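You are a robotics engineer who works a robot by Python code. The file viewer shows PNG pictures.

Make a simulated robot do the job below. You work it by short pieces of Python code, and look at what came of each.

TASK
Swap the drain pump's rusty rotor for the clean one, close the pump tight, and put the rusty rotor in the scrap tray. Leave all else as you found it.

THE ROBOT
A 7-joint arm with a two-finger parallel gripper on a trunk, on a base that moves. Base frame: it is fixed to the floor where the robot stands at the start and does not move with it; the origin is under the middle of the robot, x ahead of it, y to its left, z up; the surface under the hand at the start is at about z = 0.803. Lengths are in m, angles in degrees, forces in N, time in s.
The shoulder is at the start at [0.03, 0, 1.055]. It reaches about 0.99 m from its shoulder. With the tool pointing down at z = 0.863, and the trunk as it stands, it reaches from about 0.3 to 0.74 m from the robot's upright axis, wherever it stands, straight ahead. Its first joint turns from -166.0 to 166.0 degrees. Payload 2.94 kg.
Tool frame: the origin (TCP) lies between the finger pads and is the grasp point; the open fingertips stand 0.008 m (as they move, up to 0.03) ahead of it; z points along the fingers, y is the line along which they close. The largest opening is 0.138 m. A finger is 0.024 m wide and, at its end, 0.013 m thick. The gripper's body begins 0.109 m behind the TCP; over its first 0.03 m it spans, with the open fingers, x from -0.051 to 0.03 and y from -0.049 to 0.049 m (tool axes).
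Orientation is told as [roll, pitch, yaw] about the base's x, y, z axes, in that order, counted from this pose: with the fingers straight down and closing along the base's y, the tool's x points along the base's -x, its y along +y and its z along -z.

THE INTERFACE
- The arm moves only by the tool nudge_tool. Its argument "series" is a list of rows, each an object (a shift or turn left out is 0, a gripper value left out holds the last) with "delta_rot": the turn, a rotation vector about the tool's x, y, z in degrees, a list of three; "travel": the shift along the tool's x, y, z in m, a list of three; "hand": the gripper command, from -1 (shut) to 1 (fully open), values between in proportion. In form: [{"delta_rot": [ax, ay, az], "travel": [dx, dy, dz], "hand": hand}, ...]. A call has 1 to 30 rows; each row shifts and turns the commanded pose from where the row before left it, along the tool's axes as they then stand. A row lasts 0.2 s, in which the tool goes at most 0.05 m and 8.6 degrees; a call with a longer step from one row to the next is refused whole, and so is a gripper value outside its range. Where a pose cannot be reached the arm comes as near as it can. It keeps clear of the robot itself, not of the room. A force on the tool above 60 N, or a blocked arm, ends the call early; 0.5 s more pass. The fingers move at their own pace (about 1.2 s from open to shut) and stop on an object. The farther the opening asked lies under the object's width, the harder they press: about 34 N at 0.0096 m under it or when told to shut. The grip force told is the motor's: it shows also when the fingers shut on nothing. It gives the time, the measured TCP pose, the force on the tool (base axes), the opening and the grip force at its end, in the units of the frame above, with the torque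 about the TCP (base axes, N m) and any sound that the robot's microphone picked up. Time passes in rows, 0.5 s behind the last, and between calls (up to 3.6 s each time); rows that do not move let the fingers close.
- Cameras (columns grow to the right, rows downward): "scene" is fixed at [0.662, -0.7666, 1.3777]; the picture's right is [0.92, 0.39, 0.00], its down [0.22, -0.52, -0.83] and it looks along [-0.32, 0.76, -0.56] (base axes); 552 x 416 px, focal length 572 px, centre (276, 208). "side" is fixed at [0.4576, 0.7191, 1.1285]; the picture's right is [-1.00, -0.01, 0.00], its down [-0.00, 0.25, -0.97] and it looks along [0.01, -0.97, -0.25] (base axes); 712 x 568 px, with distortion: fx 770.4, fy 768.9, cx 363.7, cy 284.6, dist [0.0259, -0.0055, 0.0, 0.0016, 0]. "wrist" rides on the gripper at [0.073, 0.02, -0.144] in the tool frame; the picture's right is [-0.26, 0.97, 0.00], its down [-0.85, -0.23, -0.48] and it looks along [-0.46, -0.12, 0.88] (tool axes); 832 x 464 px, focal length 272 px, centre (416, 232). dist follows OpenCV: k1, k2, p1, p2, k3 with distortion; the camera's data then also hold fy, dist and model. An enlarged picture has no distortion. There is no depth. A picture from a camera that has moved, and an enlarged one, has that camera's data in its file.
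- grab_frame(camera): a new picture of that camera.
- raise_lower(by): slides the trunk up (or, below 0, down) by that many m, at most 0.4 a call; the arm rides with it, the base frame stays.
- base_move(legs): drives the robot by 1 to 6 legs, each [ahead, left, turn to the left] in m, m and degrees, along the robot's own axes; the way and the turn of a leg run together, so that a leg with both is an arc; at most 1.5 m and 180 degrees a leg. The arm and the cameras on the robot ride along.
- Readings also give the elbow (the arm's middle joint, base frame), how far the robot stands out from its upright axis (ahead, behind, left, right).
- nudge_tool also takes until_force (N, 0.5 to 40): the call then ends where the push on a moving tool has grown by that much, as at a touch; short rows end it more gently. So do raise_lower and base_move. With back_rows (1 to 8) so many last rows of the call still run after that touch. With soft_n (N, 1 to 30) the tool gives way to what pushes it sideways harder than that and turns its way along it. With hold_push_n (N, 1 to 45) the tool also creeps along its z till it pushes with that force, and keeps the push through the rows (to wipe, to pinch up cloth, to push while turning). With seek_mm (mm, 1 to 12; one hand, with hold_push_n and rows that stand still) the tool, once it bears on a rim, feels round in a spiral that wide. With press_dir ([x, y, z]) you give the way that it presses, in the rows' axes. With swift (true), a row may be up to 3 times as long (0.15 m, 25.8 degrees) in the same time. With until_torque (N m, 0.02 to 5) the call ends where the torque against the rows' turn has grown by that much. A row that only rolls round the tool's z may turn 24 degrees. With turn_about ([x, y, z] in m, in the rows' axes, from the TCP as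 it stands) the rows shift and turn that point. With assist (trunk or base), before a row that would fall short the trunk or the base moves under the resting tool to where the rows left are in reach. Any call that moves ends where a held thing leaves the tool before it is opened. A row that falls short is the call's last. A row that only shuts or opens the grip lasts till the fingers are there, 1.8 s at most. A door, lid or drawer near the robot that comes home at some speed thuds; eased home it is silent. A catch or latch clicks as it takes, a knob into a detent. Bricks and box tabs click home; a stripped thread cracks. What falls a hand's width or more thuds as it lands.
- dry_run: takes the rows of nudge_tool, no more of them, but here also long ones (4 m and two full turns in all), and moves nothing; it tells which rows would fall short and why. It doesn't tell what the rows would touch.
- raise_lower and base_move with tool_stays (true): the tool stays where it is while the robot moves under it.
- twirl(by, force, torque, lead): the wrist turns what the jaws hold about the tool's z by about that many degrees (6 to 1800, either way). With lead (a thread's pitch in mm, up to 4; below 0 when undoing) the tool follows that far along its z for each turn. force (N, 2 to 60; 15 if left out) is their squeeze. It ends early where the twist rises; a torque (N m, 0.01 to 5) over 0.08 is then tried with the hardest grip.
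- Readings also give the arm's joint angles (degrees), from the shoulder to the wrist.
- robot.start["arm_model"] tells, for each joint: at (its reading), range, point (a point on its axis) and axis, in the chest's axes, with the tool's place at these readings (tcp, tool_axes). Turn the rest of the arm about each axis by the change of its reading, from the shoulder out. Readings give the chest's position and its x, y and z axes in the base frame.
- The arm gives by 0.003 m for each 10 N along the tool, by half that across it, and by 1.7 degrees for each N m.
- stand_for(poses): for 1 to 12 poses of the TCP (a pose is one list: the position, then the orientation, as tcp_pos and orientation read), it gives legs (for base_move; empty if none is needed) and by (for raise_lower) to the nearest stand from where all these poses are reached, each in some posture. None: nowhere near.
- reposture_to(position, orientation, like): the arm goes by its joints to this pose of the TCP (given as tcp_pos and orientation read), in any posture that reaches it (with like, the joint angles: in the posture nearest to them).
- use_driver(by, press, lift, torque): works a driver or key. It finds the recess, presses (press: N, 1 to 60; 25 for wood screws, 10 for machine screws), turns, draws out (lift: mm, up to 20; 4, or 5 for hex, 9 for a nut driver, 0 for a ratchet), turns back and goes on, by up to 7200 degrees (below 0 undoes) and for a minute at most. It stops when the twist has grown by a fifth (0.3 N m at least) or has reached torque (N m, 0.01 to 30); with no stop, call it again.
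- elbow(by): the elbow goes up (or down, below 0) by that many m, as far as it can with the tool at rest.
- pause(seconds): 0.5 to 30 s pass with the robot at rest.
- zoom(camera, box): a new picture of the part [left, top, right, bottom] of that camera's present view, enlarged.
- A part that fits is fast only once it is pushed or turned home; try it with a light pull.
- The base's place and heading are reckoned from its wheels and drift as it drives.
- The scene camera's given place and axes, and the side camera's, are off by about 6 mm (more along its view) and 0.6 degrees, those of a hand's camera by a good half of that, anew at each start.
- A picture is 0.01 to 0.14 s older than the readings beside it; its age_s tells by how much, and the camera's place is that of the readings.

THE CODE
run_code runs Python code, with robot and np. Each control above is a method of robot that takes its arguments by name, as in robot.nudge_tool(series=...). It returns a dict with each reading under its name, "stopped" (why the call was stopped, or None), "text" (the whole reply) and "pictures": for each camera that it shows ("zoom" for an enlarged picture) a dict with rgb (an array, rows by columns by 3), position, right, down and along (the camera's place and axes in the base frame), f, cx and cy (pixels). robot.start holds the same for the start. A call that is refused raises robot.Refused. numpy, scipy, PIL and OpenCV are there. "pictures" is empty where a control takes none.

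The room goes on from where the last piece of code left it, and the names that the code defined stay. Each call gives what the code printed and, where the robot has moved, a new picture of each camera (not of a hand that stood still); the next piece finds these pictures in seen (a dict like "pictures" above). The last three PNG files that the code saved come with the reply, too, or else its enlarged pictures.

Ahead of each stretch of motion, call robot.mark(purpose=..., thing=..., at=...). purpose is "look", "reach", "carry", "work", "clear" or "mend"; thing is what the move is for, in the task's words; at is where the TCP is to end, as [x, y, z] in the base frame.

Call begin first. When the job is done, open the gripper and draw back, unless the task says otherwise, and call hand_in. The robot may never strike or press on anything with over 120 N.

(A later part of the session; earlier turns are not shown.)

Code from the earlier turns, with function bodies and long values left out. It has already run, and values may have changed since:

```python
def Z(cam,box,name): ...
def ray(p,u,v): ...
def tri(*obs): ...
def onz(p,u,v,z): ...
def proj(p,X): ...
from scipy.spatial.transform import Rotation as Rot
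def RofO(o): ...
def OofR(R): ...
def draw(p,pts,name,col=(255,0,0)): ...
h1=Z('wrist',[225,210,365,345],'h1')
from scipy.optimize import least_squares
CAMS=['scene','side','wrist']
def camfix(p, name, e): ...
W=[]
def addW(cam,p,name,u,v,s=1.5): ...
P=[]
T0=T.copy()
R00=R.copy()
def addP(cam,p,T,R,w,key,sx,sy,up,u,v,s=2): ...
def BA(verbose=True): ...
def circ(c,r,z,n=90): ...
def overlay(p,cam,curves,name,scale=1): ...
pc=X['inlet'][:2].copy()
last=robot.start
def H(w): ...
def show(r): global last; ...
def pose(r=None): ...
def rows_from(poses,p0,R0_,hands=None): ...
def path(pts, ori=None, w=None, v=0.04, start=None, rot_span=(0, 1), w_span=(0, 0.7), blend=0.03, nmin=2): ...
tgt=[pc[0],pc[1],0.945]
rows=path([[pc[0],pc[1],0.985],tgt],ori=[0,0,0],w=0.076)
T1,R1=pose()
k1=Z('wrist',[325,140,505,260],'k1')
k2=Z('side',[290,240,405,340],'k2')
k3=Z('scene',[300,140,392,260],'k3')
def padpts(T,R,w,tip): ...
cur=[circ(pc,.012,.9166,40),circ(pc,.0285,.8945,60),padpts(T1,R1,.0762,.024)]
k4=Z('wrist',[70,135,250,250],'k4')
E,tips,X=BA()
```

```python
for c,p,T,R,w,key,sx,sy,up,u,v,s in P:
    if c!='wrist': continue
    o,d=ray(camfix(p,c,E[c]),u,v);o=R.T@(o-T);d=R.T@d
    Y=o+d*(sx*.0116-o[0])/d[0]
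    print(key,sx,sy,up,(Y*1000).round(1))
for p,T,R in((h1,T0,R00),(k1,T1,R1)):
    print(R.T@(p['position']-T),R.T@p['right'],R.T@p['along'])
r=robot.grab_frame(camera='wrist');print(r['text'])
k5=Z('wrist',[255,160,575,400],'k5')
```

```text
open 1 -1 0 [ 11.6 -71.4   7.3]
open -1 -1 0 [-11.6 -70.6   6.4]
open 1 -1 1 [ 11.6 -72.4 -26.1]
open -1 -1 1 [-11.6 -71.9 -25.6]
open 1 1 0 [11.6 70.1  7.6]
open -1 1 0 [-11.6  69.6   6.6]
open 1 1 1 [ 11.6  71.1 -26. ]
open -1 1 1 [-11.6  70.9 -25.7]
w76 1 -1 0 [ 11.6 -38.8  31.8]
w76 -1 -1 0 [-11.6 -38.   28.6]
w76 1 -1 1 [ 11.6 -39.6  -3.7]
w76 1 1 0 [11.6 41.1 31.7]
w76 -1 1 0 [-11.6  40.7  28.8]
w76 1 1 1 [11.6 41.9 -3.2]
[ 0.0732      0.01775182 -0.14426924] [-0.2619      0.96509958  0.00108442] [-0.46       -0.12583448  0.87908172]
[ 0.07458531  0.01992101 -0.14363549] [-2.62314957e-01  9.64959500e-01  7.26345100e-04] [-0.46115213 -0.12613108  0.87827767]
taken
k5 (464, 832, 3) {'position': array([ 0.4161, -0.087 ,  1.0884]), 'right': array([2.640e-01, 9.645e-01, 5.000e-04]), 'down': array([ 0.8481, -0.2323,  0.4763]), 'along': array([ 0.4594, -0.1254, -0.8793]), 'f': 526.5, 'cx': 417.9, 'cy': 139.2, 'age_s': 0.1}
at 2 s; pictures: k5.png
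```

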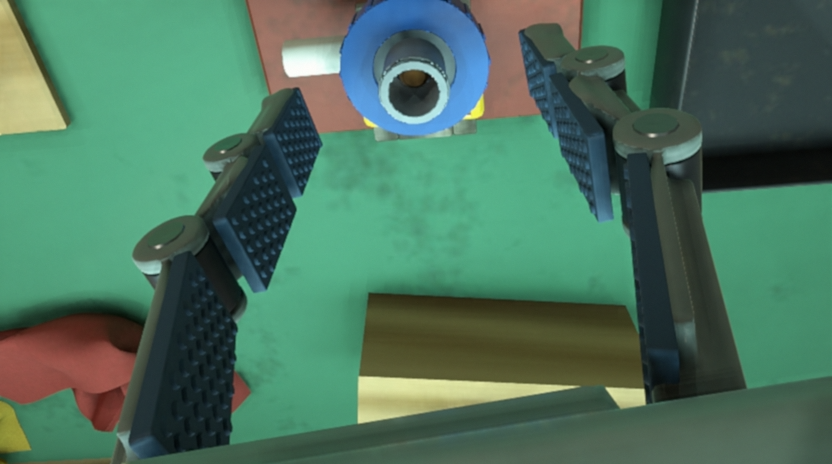

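```python
def orth(A):
    U,_,Vt=np.linalg.svd(A);return U@Vt
def axes(p): return orth(np.array([p['right'],p['down'],p['along']]).T)
CP=np.array([0.0732,0.0198,-0.144]);CA=orth(np.array([[-.2619,.9651,0],[-.8484,-.2303,-.4764],[-.4599,-.1248,.8792]]).T)
ST={}
def addS(k,T,R,wp): ST[k]=(np.array(T),R,wp)
addS(0,T0,R00,h1);addS(1,T1,R1,k1)
def stof(p):
    for k,(T,R,wp) in ST.items():
        if np.allclose(wp['position'],p['position'],atol=1e-6): return k
    raise KeyError
def stT(T):
    for k,(T_,R,wp) in ST.items():
        if np.allclose(T,T_,atol=1e-6): return k
    raise KeyError
def wristcam(p,T,R,e):
    q=dict(p);A=R@CA;q['position']=T+R@CP+A@e[:3];q['right'],q['down'],q['along']=(A@Rot.from_rotvec(e[3:]).as_matrix()).T;return q
addW('wrist',k4,'rotor',146,374,2)
EXTRA=[]
def BA(verbose=True):
    global SP
    names=sorted({w[2] for w in W}); keys=sorted({p[5] for p in P}); sk=sorted(ST)
    x0=[0]*18+[0.011,0.0005,0.033]
    for k in keys: x0+= [0.008 if k=='open' else 0.028]
    o1=len(x0);x0+=[0]*(6*len(sk));o2=len(x0)
    for n in names: x0+=list(tri(*[(w[1],w[3],w[4]) for w in W if w[2]==n])[0])
    x0=np.array(x0,float)
    def unpack(x):
        E={c:x[6*i:6*i+6] for i,c in enumerate(CAMS)}
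        tips={k:x[21+i] for i,k in enumerate(keys)}
        S={k:(ST[k][0]+x[o1+6*i:o1+6*i+3],Rot.from_rotvec(x[o1+6*i+3:o1+6*i+6]).as_matrix()@ST[k][1]) for i,k in enumerate(sk)}
        X={n:x[o2+3*i:o2+3*i+3] for i,n in enumerate(names)}
        return E,x[18:21],tips,S,X
    def res(x,show=False):
        E,(a,db,L),tips,S,X=unpack(x);r=[]
        cache={}
        def cam(c,p):
            if id(p) not in cache: cache[id(p)]=wristcam(p,*S[stof(p)],E[c]) if c=='wrist' else camfix(p,c,E[c])
            return cache[id(p)]
        for c in CAMS:
            k=0.55 if c=='wrist' else 1
            r+=list(E[c][:3]/(np.array([.004,.004,.007])*k))+list(E[c][3:]/(np.radians(.45)*k))
        for k in sk:
            T,R=S[k];Tr,Rr,wp=ST[k]
            r+=list((T-Tr)/.0007)+list(Rot.from_matrix(R@Rr.T).as_rotvec()/np.radians(.12))
            r+=list((T+R@CP-wp['position'])/.0007)+list(Rot.from_matrix(R@CA@axes(wp).T).as_rotvec()/np.radians(.12))
        r+=[(a-.011)/.001,(db-.0005)/.001,(L-.033)/.005,(tips['open']-.0075)/.0008]
        for c,p,n,u,v,s in W:
            d=(proj(cam(c,p),X[n])-[u,v]); r+=list(d/s)
            if show and np.abs(d).max()>1.5*s: print(c,n,d.round(1))
        for c,p,T,R,w,key,sx,sy,up,u,v,s in P:
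            T,R=S[stT(T)]
            Y=T+R@np.array([sx*a,sy*(w/2+db+up*0.0006),tips[key]-up*L])
            d=(proj(cam(c,p),Y)-[u,v]); r+=list(d/s)
            if show and np.abs(d).max()>1.5*s: print(c,key,sx,sy,up,d.round(1))
        r+=list((X['bA_top']-X['bA_bot'])[:2]/.0004)+list((X['bC_top']-X['bC_bot'])[:2]/.0004)
        r+=[(X['bA_top'][2]-X[n][2])/.0003 for n in('bB_top','bC_top','hole1')]+[(X['bA_bot'][2]-X['bC_bot'][2])/.0003,(X['bA_bot'][2]-.803)/.0012]
        return np.array(r)
    s=least_squares(res,x0,x_scale=0.001,loss='soft_l1')
    E,pp,tips,SP,X=unpack(s.x)
    if verbose:
        res(s.x,True)
        print('cost',s.cost,'pad',pp.round(4),tips)
        for c in CAMS: print(c,(E[c][:3]*1000).round(1),np.degrees(E[c][3:]).round(2))
        for k in sk: print('state',k,SP[k][0].round(4),OofR(SP[k][1]).round(2),'read',ST[k][0])
        for n in names:
            if not n.startswith(('b','hole')): print(n,X[n].round(4))
    return E,tips,X
E,tips,X=BA()
```

```text
wrist open 1 -1 1 [ 3.3 -0.2]
wrist open -1 -1 1 [0.6 3.7]
scene w76 1 1 0 [-3.8 -1.6]
scene w76 -1 1 1 [1.6 3.7]
cost 19.685009006716644 pad [0.0116 0.0007 0.0331] {'open': np.float64(0.007594838573472088), 'w76': np.float64(0.02658179361327249)}
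scene [ 4.4 -0.4  7.5] [-0.55 -0.02  0.49]
side [-0.6 -2.2  1.6] [-0.16 -0.17 -0.32]
wrist [1.3 1.4 3.1] [-0.18 -0.06 -0.14]
state 0 [ 0.4076 -0.1447  1.0349] [ 0.06 -0.03  0.01] read [ 0.4076 -0.1432  1.0348]
state 1 [ 0.4897 -0.1067  0.9445] [ 0.08  0.03 -0.12] read [ 0.4904 -0.1068  0.9446]
inlet [ 0.4904 -0.1073  0.9166]
outlet [ 0.4807 -0.1622  0.8682]
rotor [ 0.4503 -0.3701  0.8883]
at 2 s; pictures: none, as the robot has not moved
```

```python
pc=X['inlet'][:2].copy();rc=X['rotor'][:2].copy()
robot.mark(purpose='reach',thing="drain pump's ring nut",at=[float(pc[0]),float(pc[1]),0.9085])
rows=path([[pc[0],pc[1],0.9085]],ori=[0,0,0],start=SP[1],v=0.016,w=0.068)
rows+=[{'hand':H(0.046)},{},{}]
show(robot.nudge_tool(series=rows))
```

```text
time: 3.8
tcp_pos: [0.491, -0.1059, 0.9085]
orientation: [-0.3, -0.1, -0.1]
ft_force: [0.3, 0.5, 0.3]
mean force: [0.42, 0.46, 0.05]
moment: [0.02, -0.01, 0.04]
gripper_width: 0.0571
finger_force: 33.5
joint angles: [18.7, 24.0, 7.3, 104.5, -4.2, 51.5, -9.4]
elbow: [0.1983, -0.0528, 1.3711]
joints allow a turn about the tool's z of: [230.0, -210.0]
trunk travel left (down, up): [-0.275, 0.179]
robot x, y, heading: [-0.0015, -0.0014, 0.1]
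chest position: [0.0004, -0.0006, 1.055]
at 4 s; pictures: scene, wrist, side
```

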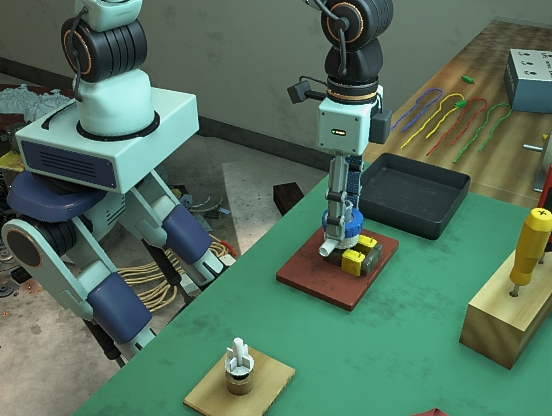

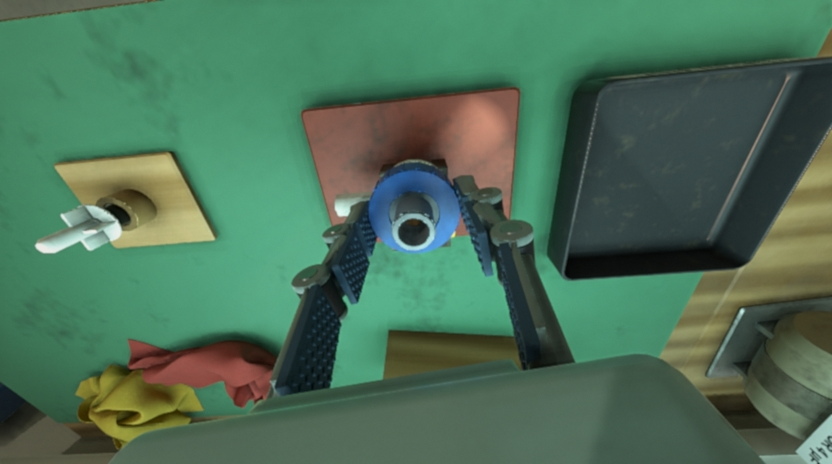

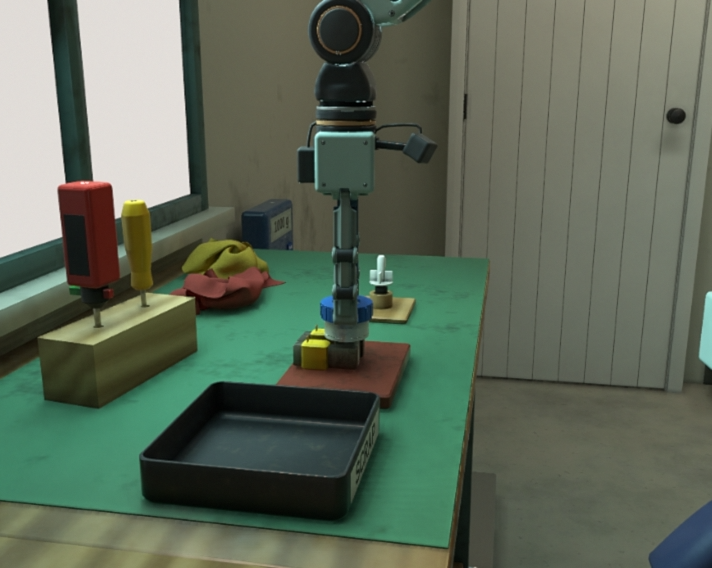

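```python
T2,R2=pose()
m1=Z('wrist',[330,140,510,260],'m1');m2=Z('side',[290,265,405,365],'m2')
addS(2,T2,R2,m1)
robot.mark(purpose='work',thing="drain pump's ring nut",at=[float(pc[0]),float(pc[1]),0.9087])
rows=[{'delta_rot':[0,0,-a],'travel':[0,0,-a/360*0.003]} for a in (2,3,4,5,5,5)]
show(robot.nudge_tool(series=rows,until_torque=2.0))
m3=Z('scene',[265,185,410,315],'m3')
```

```text
m1 (464, 832, 3) {'position': array([ 0.4174, -0.0857,  1.052 ]), 'right': array([ 0.2613,  0.9652, -0.006 ]), 'down': array([ 0.8469, -0.2263,  0.4813]), 'along': array([ 0.4632, -0.1308, -0.8765]), 'f': 1053.0, 'cx': 400.5, 'cy': 355.7, 'age_s': 0.085}
m2 (571, 712, 3) {'position': array([0.4576, 0.7191, 1.1285]), 'right': array([-0.9999, -0.013 ,  0.    ]), 'down': array([-0.0032,  0.2507, -0.9681]), 'along': array([ 0.0125, -0.968 , -0.2507]), 'f': 4390.1, 'cx': 448.3, 'cy': 111.9, 'age_s': 0.088}
time: 5.3
tcp_pos: [0.491, -0.1059, 0.9087]
orientation: [-0.4, -0.2, 24.1]
ft_force: [-0.9, -0.5, 0.4]
moment: [-0.03, -0.09, -0.05]
gripper_width: 0.0571
finger_force: 33.8
joint angles: [22.6, 24.2, 12.1, 104.6, -6.6, 51.5, -31.5]
elbow: [0.1983, -0.0628, 1.3706]
joints allow a turn about the tool's z of: [260.0, -180.0]
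trunk travel left (down, up): [-0.275, 0.179]
robot x, y, heading: [-0.0015, -0.0014, 0.1]
chest position: [0.0004, -0.0007, 1.055]
m3 (416, 552, 3) {'position': array([ 0.662 , -0.7666,  1.3777]), 'right': array([0.9203, 0.3913, 0.    ]), 'down': array([ 0.2198, -0.517 , -0.8273]), 'along': array([-0.3237,  0.7613, -0.5618]), 'f': 1828.7, 'cx': 79.2, 'cy': 73.6, 'age_s': 0.091}
at 5 s; pictures: scene, wrist, side, m1.png, m2.png, m3.png
```

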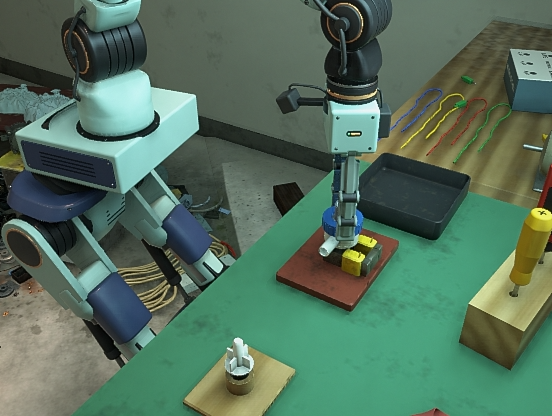

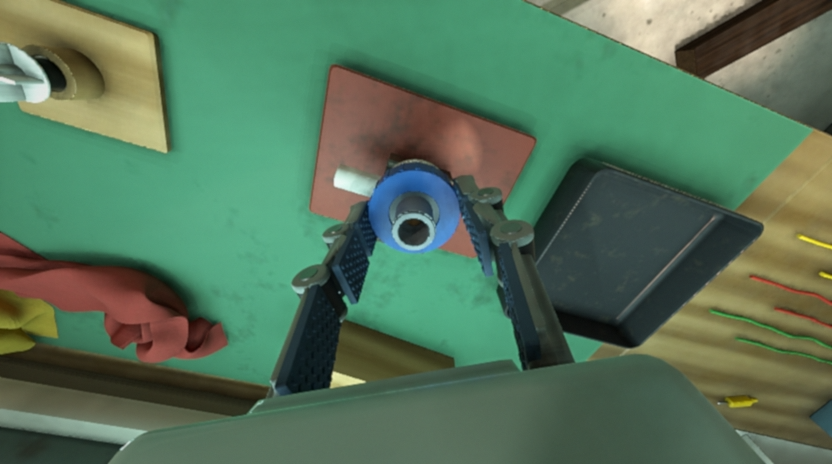

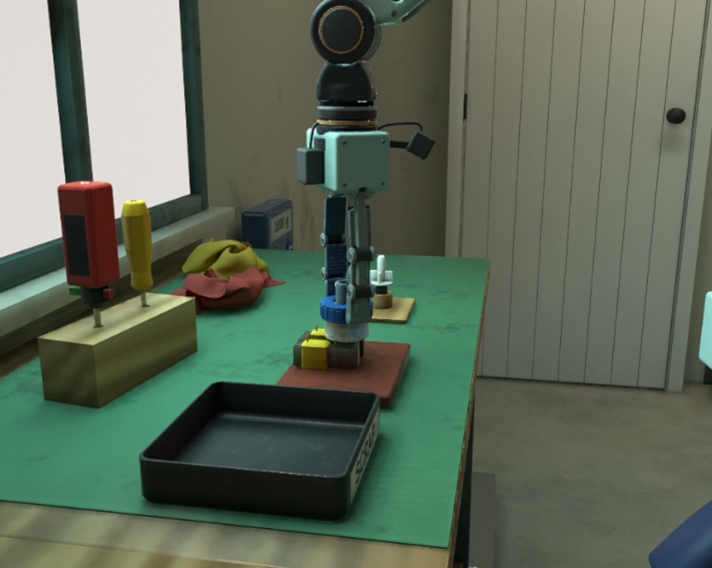

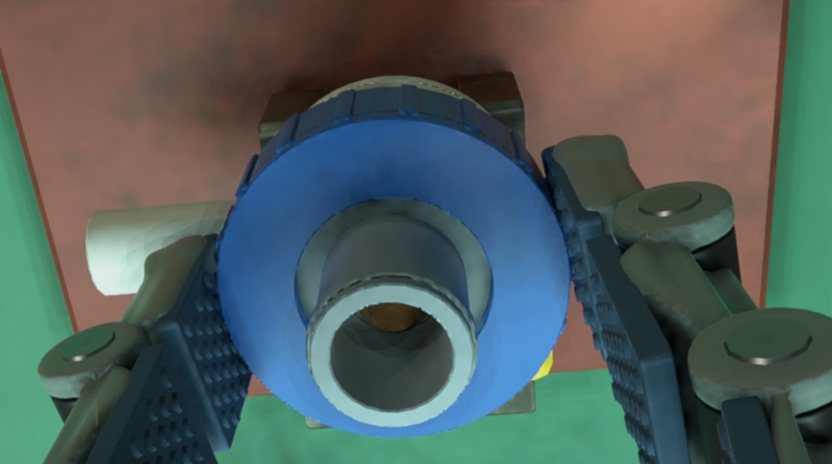

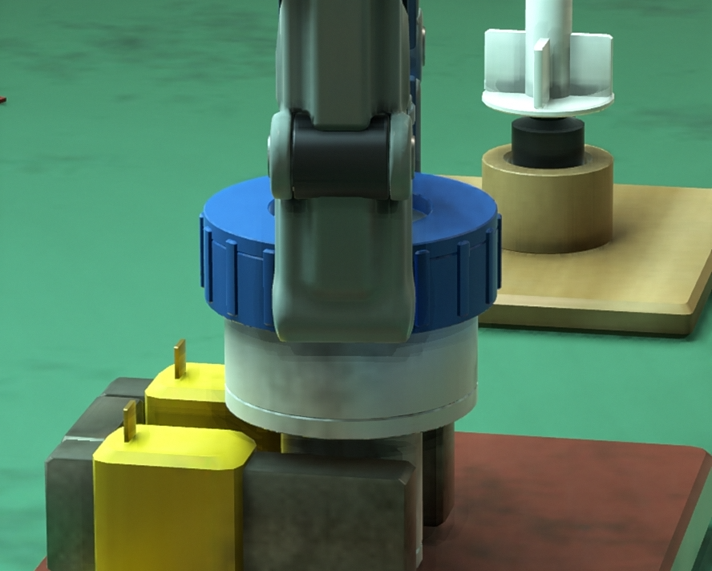

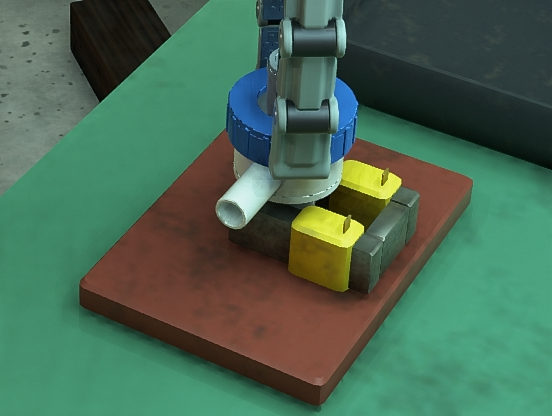

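```python
n1=Z('wrist',[330,140,510,260],'n1')
robot.mark(purpose='work',thing="drain pump's ring nut",at=[float(pc[0]),float(pc[1]),0.915])
show(robot.twirl(by=-1080,force=20,torque=0.6,lead=-3))
```

```text
n1 (464, 832, 3) {'position': array([ 0.4153, -0.1178,  1.0519]), 'right': array([-0.1528,  0.9883, -0.005 ]), 'down': array([0.8659, 0.1362, 0.4813]), 'along': array([ 0.4763,  0.0692, -0.8765]), 'f': 1053.0, 'cx': 400.5, 'cy': 355.7, 'age_s': 0.08}
time: 49.5
tcp_pos: [0.4917, -0.1058, 0.919]
orientation: [-0.1, 0.0, -175.8]
ft_force: [0.4, -0.6, 1.3]
moment: [-0.03, -0.01, -0.02]
gripper_width: 0.0571
finger_force: 32.9
joint angles: [56.3, 35.4, 58.0, 103.5, -34.0, 60.7, -169.7]
elbow: [0.1779, -0.1693, 1.337]
trunk travel left (down, up): [-0.274, 0.179]
robot x, y, heading: [-0.0015, -0.0014, 0.1]
chest position: [0.0004, -0.0006, 1.0546]
fingers rolled: -700.0
strokes: 5
stopped: it has come off its thread and is still held
at 49 s; pictures: scene, wrist, side, n1.png
```

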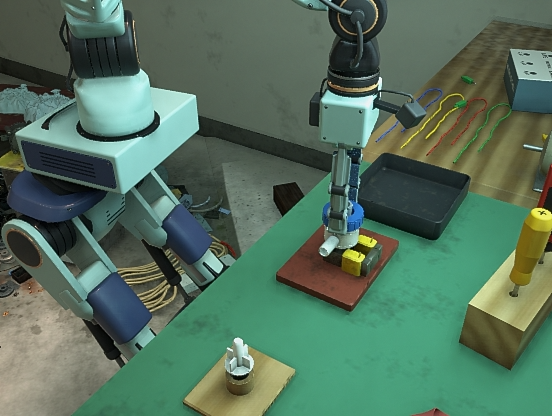

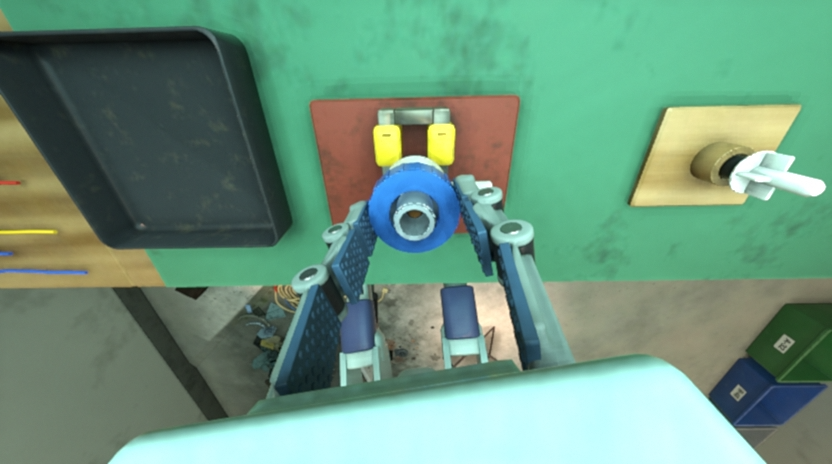

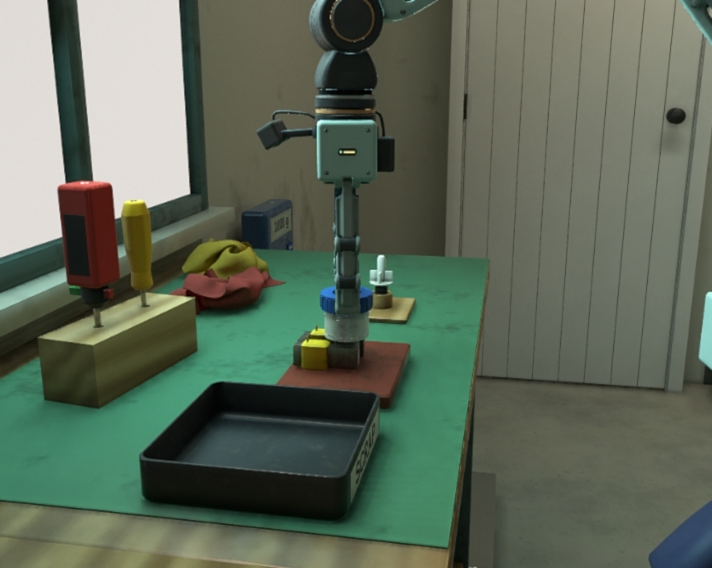

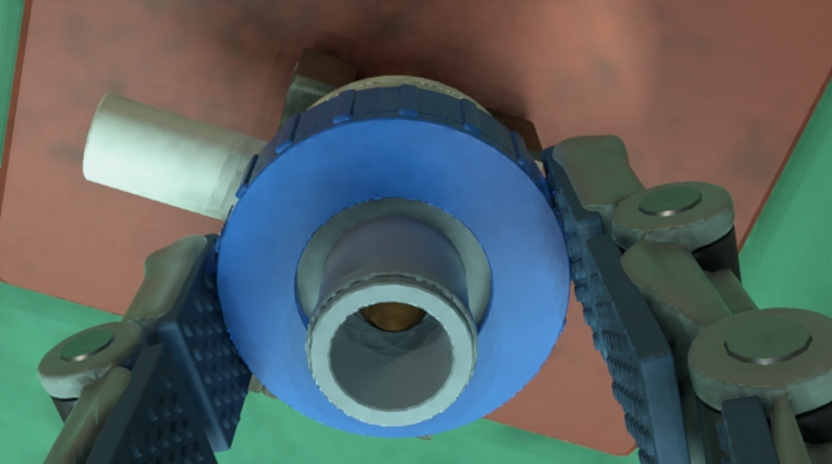

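```python
T3,R3=pose()
p1=Z('wrist',[330,120,510,260],'p1');p2=Z('side',[290,255,405,355],'p2');p3=Z('scene',[295,175,405,280],'p3')
addS(3,T3,R3,p1)
sc=camfix(robot.start['pictures']['scene'],'scene',E['scene'])
for n,(u,v,z) in dict(red1=(276,277,.817),red2=(351,305,.817),red3=(398,241,.817),wood1=(296,370,.813),wood2=(183,403,.813),tray1=(346,191,.84),tray2=(385,153,.84),tray3=(470,177,.84),tray4=(440,225,.84),edge1=(72,415,.803),edge2=(347,157,.803)).items(): print(n,onz(sc,u,v,z).round(3))
```

```text
p1 (464, 832, 3) {'position': array([ 0.5638, -0.1205,  1.0629]), 'right': array([-0.1904, -0.9817, -0.0019]), 'down': array([-0.863 ,  0.1665,  0.477 ]), 'along': array([-0.4679,  0.0925, -0.8789]), 'f': 902.6, 'cx': 402.7, 'cy': 371.2, 'age_s': 0.093}
p2 (571, 712, 3) {'position': array([0.4576, 0.7191, 1.1285]), 'right': array([-0.9999, -0.013 ,  0.    ]), 'down': array([-0.0032,  0.2507, -0.9681]), 'along': array([ 0.0125, -0.968 , -0.2507]), 'f': 4390.1, 'cx': 448.3, 'cy': 168.8, 'age_s': 0.095}
p3 (416, 552, 3) {'position': array([ 0.662 , -0.7666,  1.3777]), 'right': array([0.9203, 0.3913, 0.    ]), 'down': array([ 0.2198, -0.517 , -0.8273]), 'along': array([-0.3237,  0.7613, -0.5618]), 'f': 2264.1, 'cx': -17.2, 'cy': 130.7, 'age_s': 0.103}
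red1 [ 0.417 -0.183  0.817]
red2 [ 0.535 -0.197  0.817]
red3 [ 0.562 -0.032  0.817]
wood1 [ 0.504 -0.326  0.813]
wood2 [ 0.4   -0.42   0.813]
tray1 [0.453 0.042 0.84 ]
tray2 [0.483 0.197 0.84 ]
tray3 [0.643 0.168 0.84 ]
tray4 [0.618 0.003 0.84 ]
edge1 [ 0.285 -0.477  0.803]
edge2 [0.404 0.218 0.803]
at 49 s; pictures: p1.png, p2.png, p3.png
```

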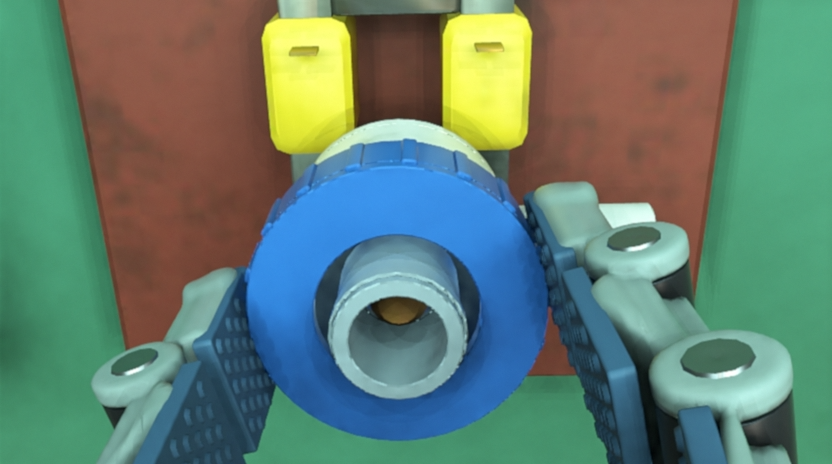

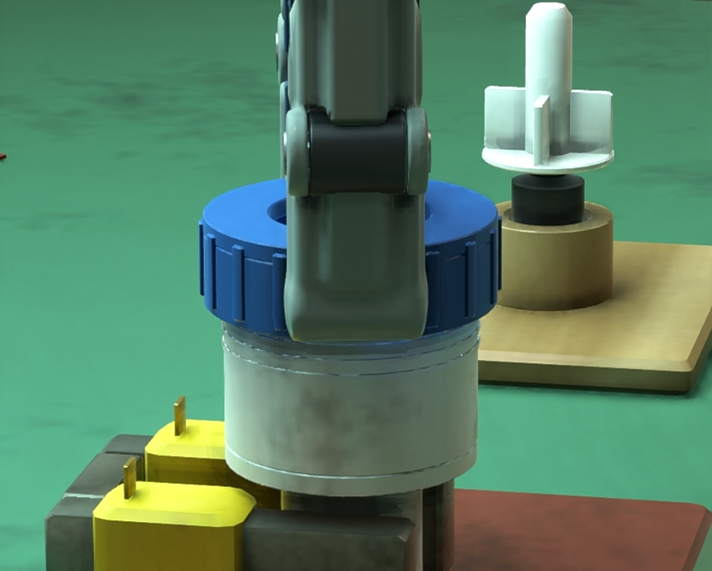

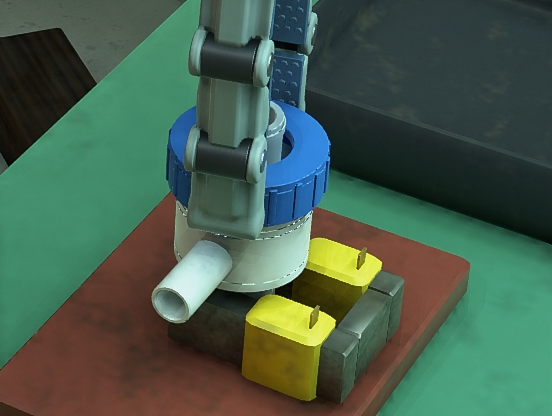

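```python
w0=camfix(robot.start['pictures']['wrist'],'wrist',E['wrist'])
print('rag',[onz(w0,u,v,.81).round(3) for u,v in((310,312),(375,345),(270,335))])
ringspot=np.array([0.535,-0.265])
T,R=pose()
rows=path([[T[0],T[1],0.985],[ringspot[0],ringspot[1],0.975],[ringspot[0],ringspot[1],0.842]],ori=[0,0,90],v=0.035,rot_span=(0.14,0.95),blend=0.025)
print(len(rows),robot.dry_run(series=rows)['text'])
robot.mark(purpose='carry',thing="drain pump's ring nut",at=[float(ringspot[0]),float(ringspot[1]),0.834])
r=robot.nudge_tool(series=rows);show(r)
if not r['stopped']:
    show(robot.nudge_tool(series=[{'travel':[0,0,0.003]}]*2+[{'travel':[0,0,0.0015]}]*4,until_force=2.5))
```

```text
rag [array([ 0.641, -0.409,  0.81 ]), array([ 0.756, -0.323,  0.81 ]), array([ 0.677, -0.51 ,  0.81 ])]
15 every row is in reach
time: 52.9
tcp_pos: [0.5355, -0.2657, 0.8429]
orientation: [0.3, -0.2, 90.1]
ft_force: [0.4, 0.5, 0.0]
moment: [-0.01, 0.02, 0.01]
gripper_width: 0.0571
finger_force: 33.3
joint angles: [50.6, 48.1, 35.8, 83.8, -30.8, 58.4, -97.5]
elbow: [0.2266, -0.2073, 1.2734]
joints allow a turn about the tool's z of: [320.0, -90.0]
trunk travel left (down, up): [-0.274, 0.179]
robot x, y, heading: [-0.0015, -0.0014, 0.1]
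chest position: [0.0004, -0.0006, 1.055]
time: 54.3
tcp_pos: [0.5351, -0.2658, 0.8352]
orientation: [0.2, -0.1, 90.2]
ft_force: [-0.4, -0.1, 1.1]
moment: [0.01, 0.0, -0.03]
gripper_width: 0.0571
finger_force: 33.0
joint angles: [50.3, 48.8, 35.4, 83.8, -31.1, 57.7, -97.4]
elbow: [0.2326, -0.2105, 1.2712]
joints allow a turn about the tool's z of: [320.0, -90.0]
trunk travel left (down, up): [-0.275, 0.179]
robot x, y, heading: [-0.0015, -0.0014, 0.1]
chest position: [0.0004, -0.0006, 1.055]
stopped in row 5: the force on the tool changed by as much as was asked; the commanded pose now lies on the row's line, as far along as the tool got
at 54 s; pictures: scene, wrist, side
```

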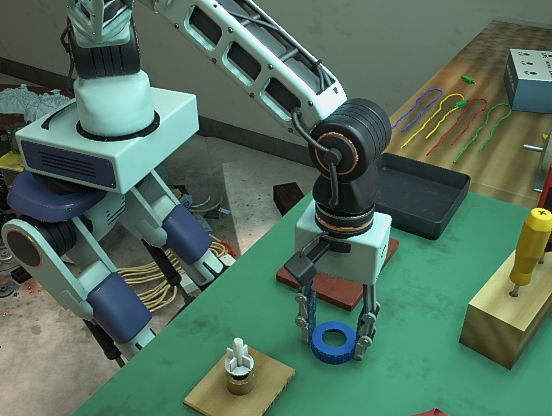

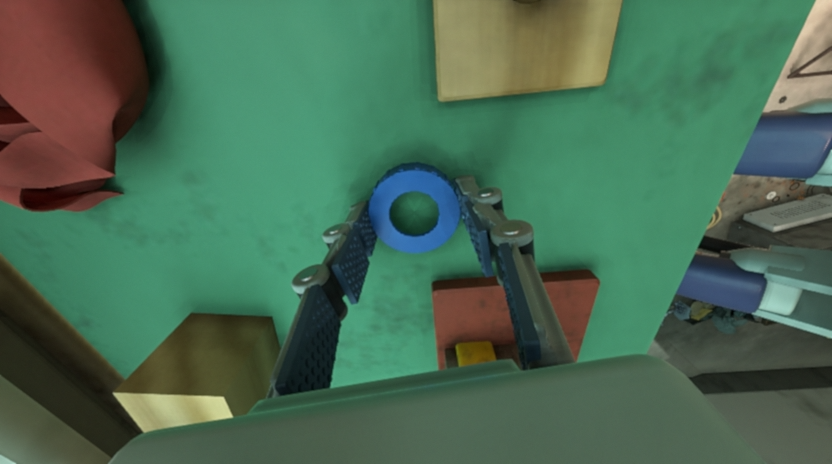

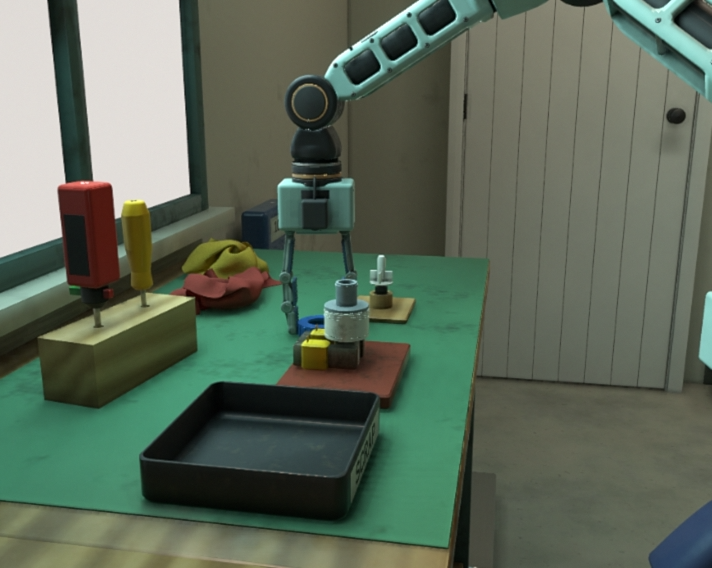

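```python
T4,R4=pose()
q1=Z('wrist',[330,140,510,260],'q1');q2=Z('side',[290,262,405,358],'q2');q3=Z('scene',[288,300,380,375],'q3')
addS(4,T4,R4,q1)
overlay(q2,'side',[circ(pc,.012,.9166,40),circ(pc,.024,.8915,40)],'q2',1.5)
```

```text
q1 (464, 832, 3) {'position': array([ 0.5149, -0.3381,  0.9793]), 'right': array([-0.9662,  0.2579,  0.0032]), 'down': array([0.2286, 0.8502, 0.4741]), 'along': array([ 0.1196,  0.4589, -0.8805]), 'f': 1053.0, 'cx': 400.5, 'cy': 355.7, 'age_s': 0.102}
q2 (571, 712, 3) {'position': array([0.4576, 0.7191, 1.1285]), 'right': array([-0.9999, -0.013 ,  0.    ]), 'down': array([-0.0032,  0.2507, -0.9681]), 'along': array([ 0.0125, -0.968 , -0.2507]), 'f': 4573.3, 'cx': 452.2, 'cy': 134.1, 'age_s': 0.071}
q3 (416, 552, 3) {'position': array([ 0.662 , -0.7666,  1.3777]), 'right': array([0.9203, 0.3913, 0.    ]), 'down': array([ 0.2198, -0.517 , -0.8273]), 'along': array([-0.3237,  0.7613, -0.5618]), 'f': 3169.8, 'cx': -45.7, 'cy': -510.3, 'age_s': 0.079}
at 54 s; pictures: q1.png, q3.png, q2.png
```

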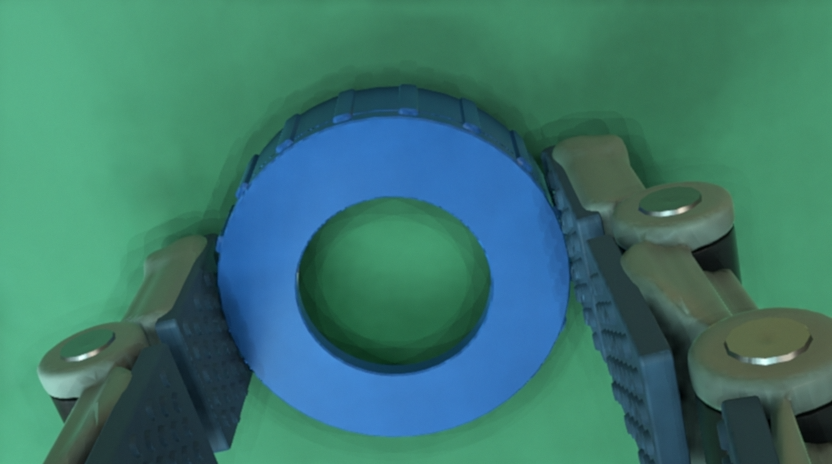

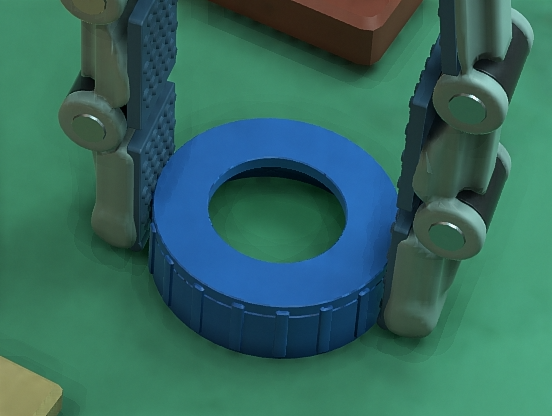

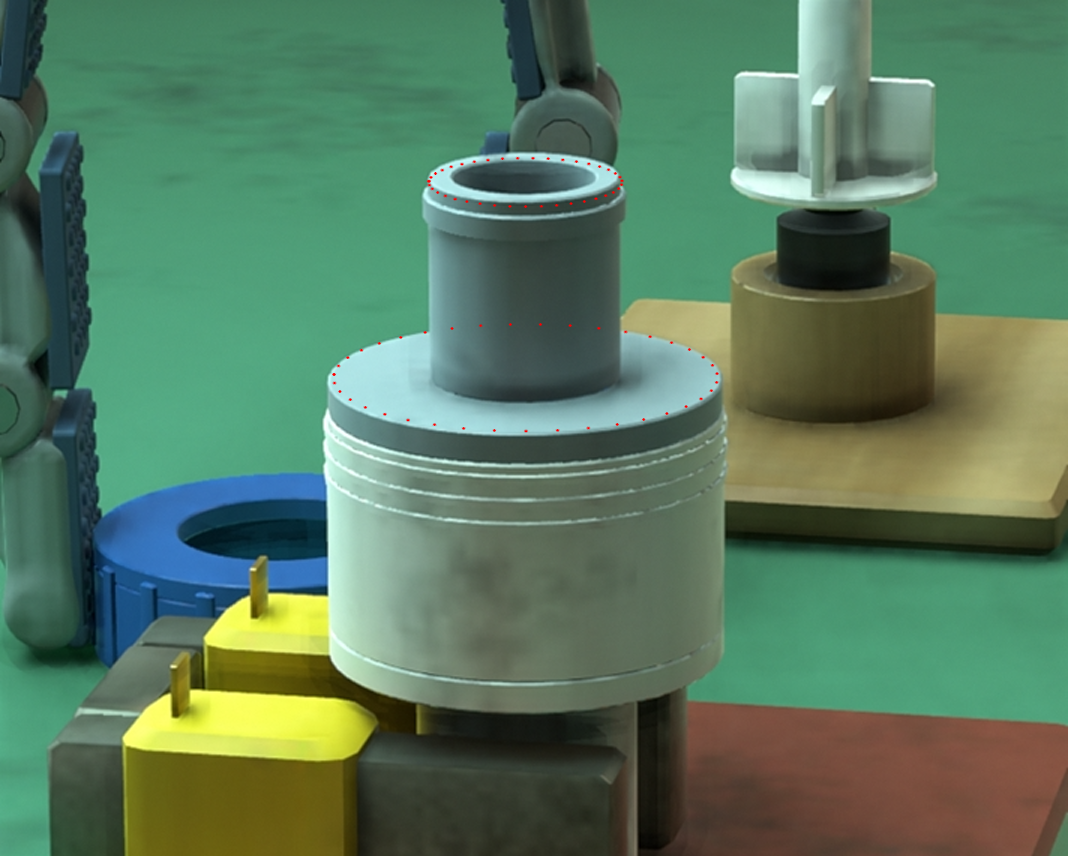

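```python
def best(r=None,wp=None):
    r=r or last
    T,R=pose(r)
    wp=wp or robot.grab_frame(camera='wrist')['pictures']['wrist']
    Rc=axes(wp)@CA.T;Tc=np.array(wp['position'])-Rc@CP
    return (T+Tc)/2,orth(R+Rc)
T,R=best();print(T,OofR(R));ringT=T.copy()
robot.mark(purpose='clear',thing="drain pump's ring nut",at=[float(T[0]),float(T[1]),0.88])
rows=[{'hand':H(0.070)}]
r=robot.nudge_tool(series=rows)
robot.mark(purpose='reach',thing="drain pump's cover",at=[float(pc[0]),float(pc[1]),0.9265])
rows=path([[T[0],T[1],0.975],[pc[0],pc[1],0.985],[pc[0],pc[1],0.9265]],ori=[0,0,0],v=0.035,rot_span=(0.12,0.9),blend=0.035,start=(T,R),w=0.046,w_span=(0.3,1))
print(len(rows),robot.dry_run(series=rows)['text'])
show(robot.nudge_tool(series=rows))
T5,R5=pose()
s1=Z('wrist',[330,140,510,260],'s1');addS(5,T5,R5,s1);print(best(wp=s1)[0])
s2=Z('side',[290,255,405,355],'s2')
```

```text
[ 0.53447713 -0.26543414  0.83515044] [ 2.08106187e-01 -8.34764079e-04  9.02185670e+01]
14 every row is in reach
time: 58.2
tcp_pos: [0.4903, -0.1076, 0.9263]
orientation: [-0.1, -0.3, -0.2]
ft_force: [-0.6, 0.0, -0.5]
moment: [0.06, 0.0, 0.01]
gripper_width: 0.0458
finger_force: 0.0
joint angles: [32.9, 24.0, 24.8, 103.6, -12.3, 54.7, -2.8]
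elbow: [0.1847, -0.0851, 1.3715]
joints allow a turn about the tool's z of: [190.0, -210.0]
trunk travel left (down, up): [-0.275, 0.179]
robot x, y, heading: [-0.0015, -0.0014, 0.1]
chest position: [0.0004, -0.0007, 1.0552]
s1 (464, 832, 3) {'position': array([ 0.4179, -0.0878,  1.0707]), 'right': array([ 2.643e-01,  9.644e-01, -6.000e-04]), 'down': array([ 0.846 , -0.2316,  0.4803]), 'along': array([ 0.4632, -0.1274, -0.8771]), 'f': 1053.0, 'cx': 400.5, 'cy': 355.7, 'age_s': 0.075}
[ 0.49096879 -0.10781317  0.92666695]
s2 (571, 712, 3) {'position': array([0.4576, 0.7191, 1.1285]), 'right': array([-0.9999, -0.013 ,  0.    ]), 'down': array([-0.0032,  0.2507, -0.9681]), 'along': array([ 0.0125, -0.968 , -0.2507]), 'f': 4390.1, 'cx': 448.3, 'cy': 168.8, 'age_s': 0.078}
at 58 s; pictures: scene, wrist, side, s1.png, s2.png
```

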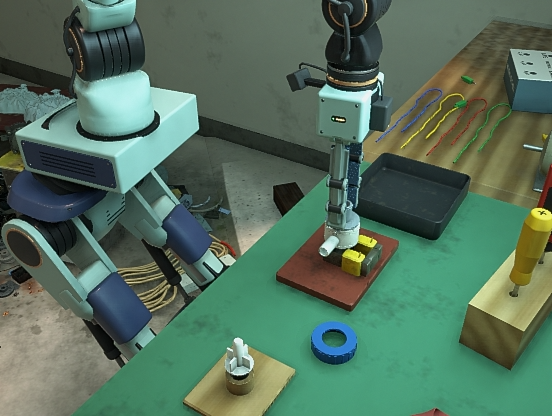

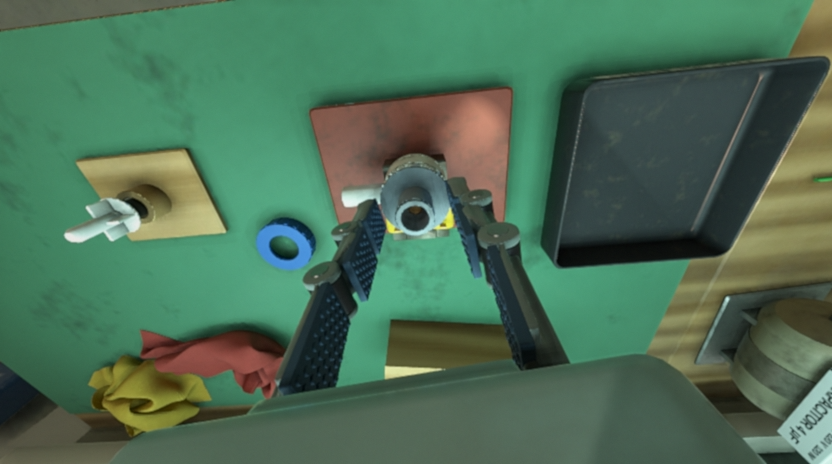

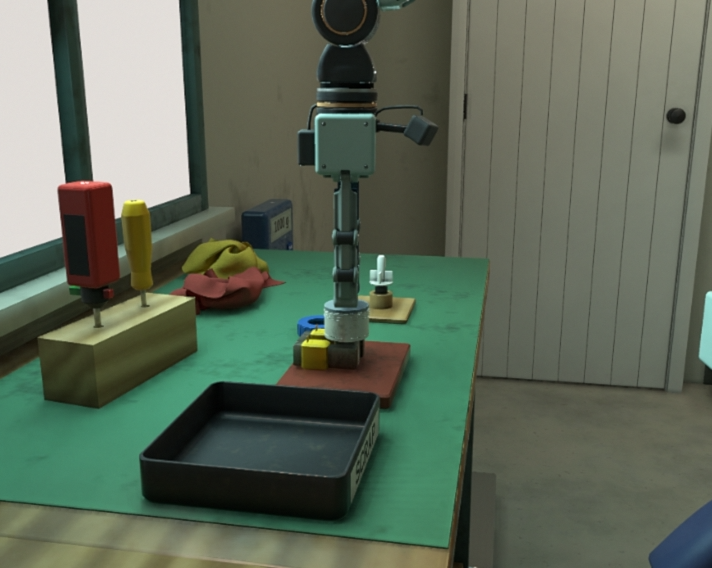

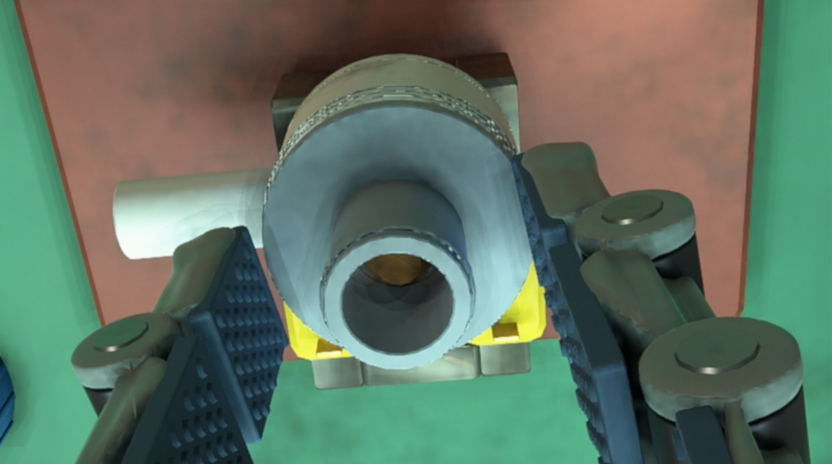

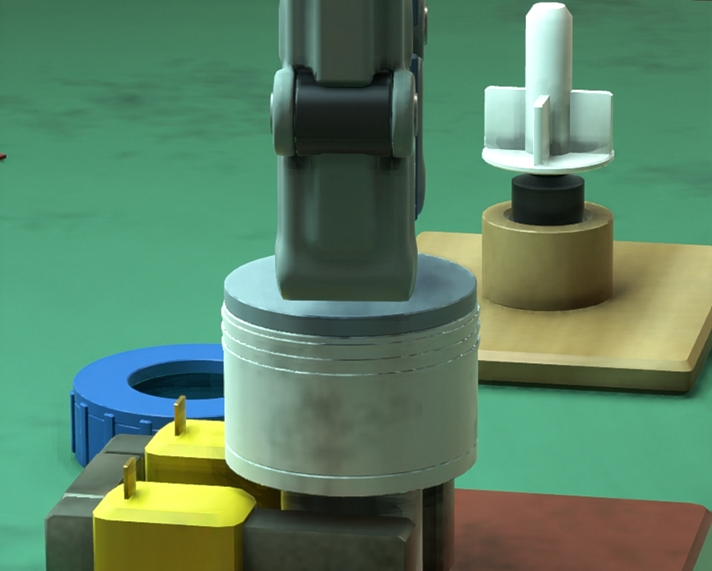

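```python
robot.mark(purpose='reach',thing="drain pump's cover",at=[float(pc[0]),float(pc[1]),0.9265])
show(robot.nudge_tool(series=[{'hand':H(0.014)},{}]))
T6,R6=pose();t1=Z('wrist',[330,140,510,260],'t1');addS(6,T6,R6,t1);coverT=best(wp=t1);print(coverT[0],OofR(coverT[1]))
robot.mark(purpose='carry',thing="drain pump's cover",at=[float(pc[0]),float(pc[1]),0.9665])
show(robot.nudge_tool(series=[{'travel':[0,0,-d]} for d in (.002,.004,.008,.013,.013)],until_force=20))
t2=Z('side',[290,235,405,345],'t2');t3=Z('scene',[295,155,405,270],'t3')
```

```text
time: 59.1
tcp_pos: [0.4902, -0.1074, 0.9263]
orientation: [-0.1, -0.3, -0.2]
ft_force: [0.1, 0.4, 0.4]
mean force: [-0.08, 0.42, 0.18]
moment: [0.01, 0.01, 0.01]
gripper_width: 0.0236
finger_force: 28.6
joint angles: [32.9, 24.0, 24.8, 103.6, -12.2, 54.7, -2.8]
elbow: [0.1847, -0.0851, 1.3715]
joints allow a turn about the tool's z of: [190.0, -210.0]
trunk travel left (down, up): [-0.275, 0.179]
robot x, y, heading: [-0.0015, -0.0014, 0.1]
chest position: [0.0004, -0.0006, 1.0552]
t1 (464, 832, 3) {'position': array([ 0.4179, -0.0877,  1.0707]), 'right': array([ 0.2642,  0.9644, -0.    ]), 'down': array([ 0.846 , -0.2318,  0.4801]), 'along': array([ 0.4631, -0.1269, -0.8772]), 'f': 1053.0, 'cx': 400.5, 'cy': 355.7, 'age_s': 0.088}
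[ 0.49091433 -0.10761837  0.92665837] [-0.08185804 -0.26485582 -0.16862543]
time: 61.4
tcp_pos: [0.4904, -0.1067, 0.9659]
orientation: [-0.1, -0.3, -0.2]
ft_force: [0.7, -0.6, 0.0]
moment: [-0.01, 0.01, -0.02]
gripper_width: 0.0236
finger_force: 28.8
joint angles: [33.5, 20.9, 25.3, 100.7, -10.3, 60.3, -4.4]
elbow: [0.1697, -0.0738, 1.3829]
joints allow a turn about the tool's z of: [190.0, -210.0]
trunk travel left (down, up): [-0.275, 0.179]
robot x, y, heading: [-0.0015, -0.0014, 0.1]
chest position: [0.0005, -0.0006, 1.0552]
t2 (571, 712, 3) {'position': array([0.4576, 0.7191, 1.1285]), 'right': array([-0.9999, -0.013 ,  0.    ]), 'down': array([-0.0032,  0.2507, -0.9681]), 'along': array([ 0.0125, -0.968 , -0.2507]), 'f': 3988.9, 'cx': 439.8, 'cy': 257.4, 'age_s': 0.076}
t3 (416, 552, 3) {'position': array([ 0.662 , -0.7666,  1.3777]), 'right': array([0.9203, 0.3913, 0.    ]), 'down': array([ 0.2198, -0.517 , -0.8273]), 'along': array([-0.3237,  0.7613, -0.5618]), 'f': 2067.2, 'cx': 8.3, 'cy': 191.7, 'age_s': 0.084}
at 61 s; pictures: scene, wrist, side, t1.png, t2.png, t3.png
```

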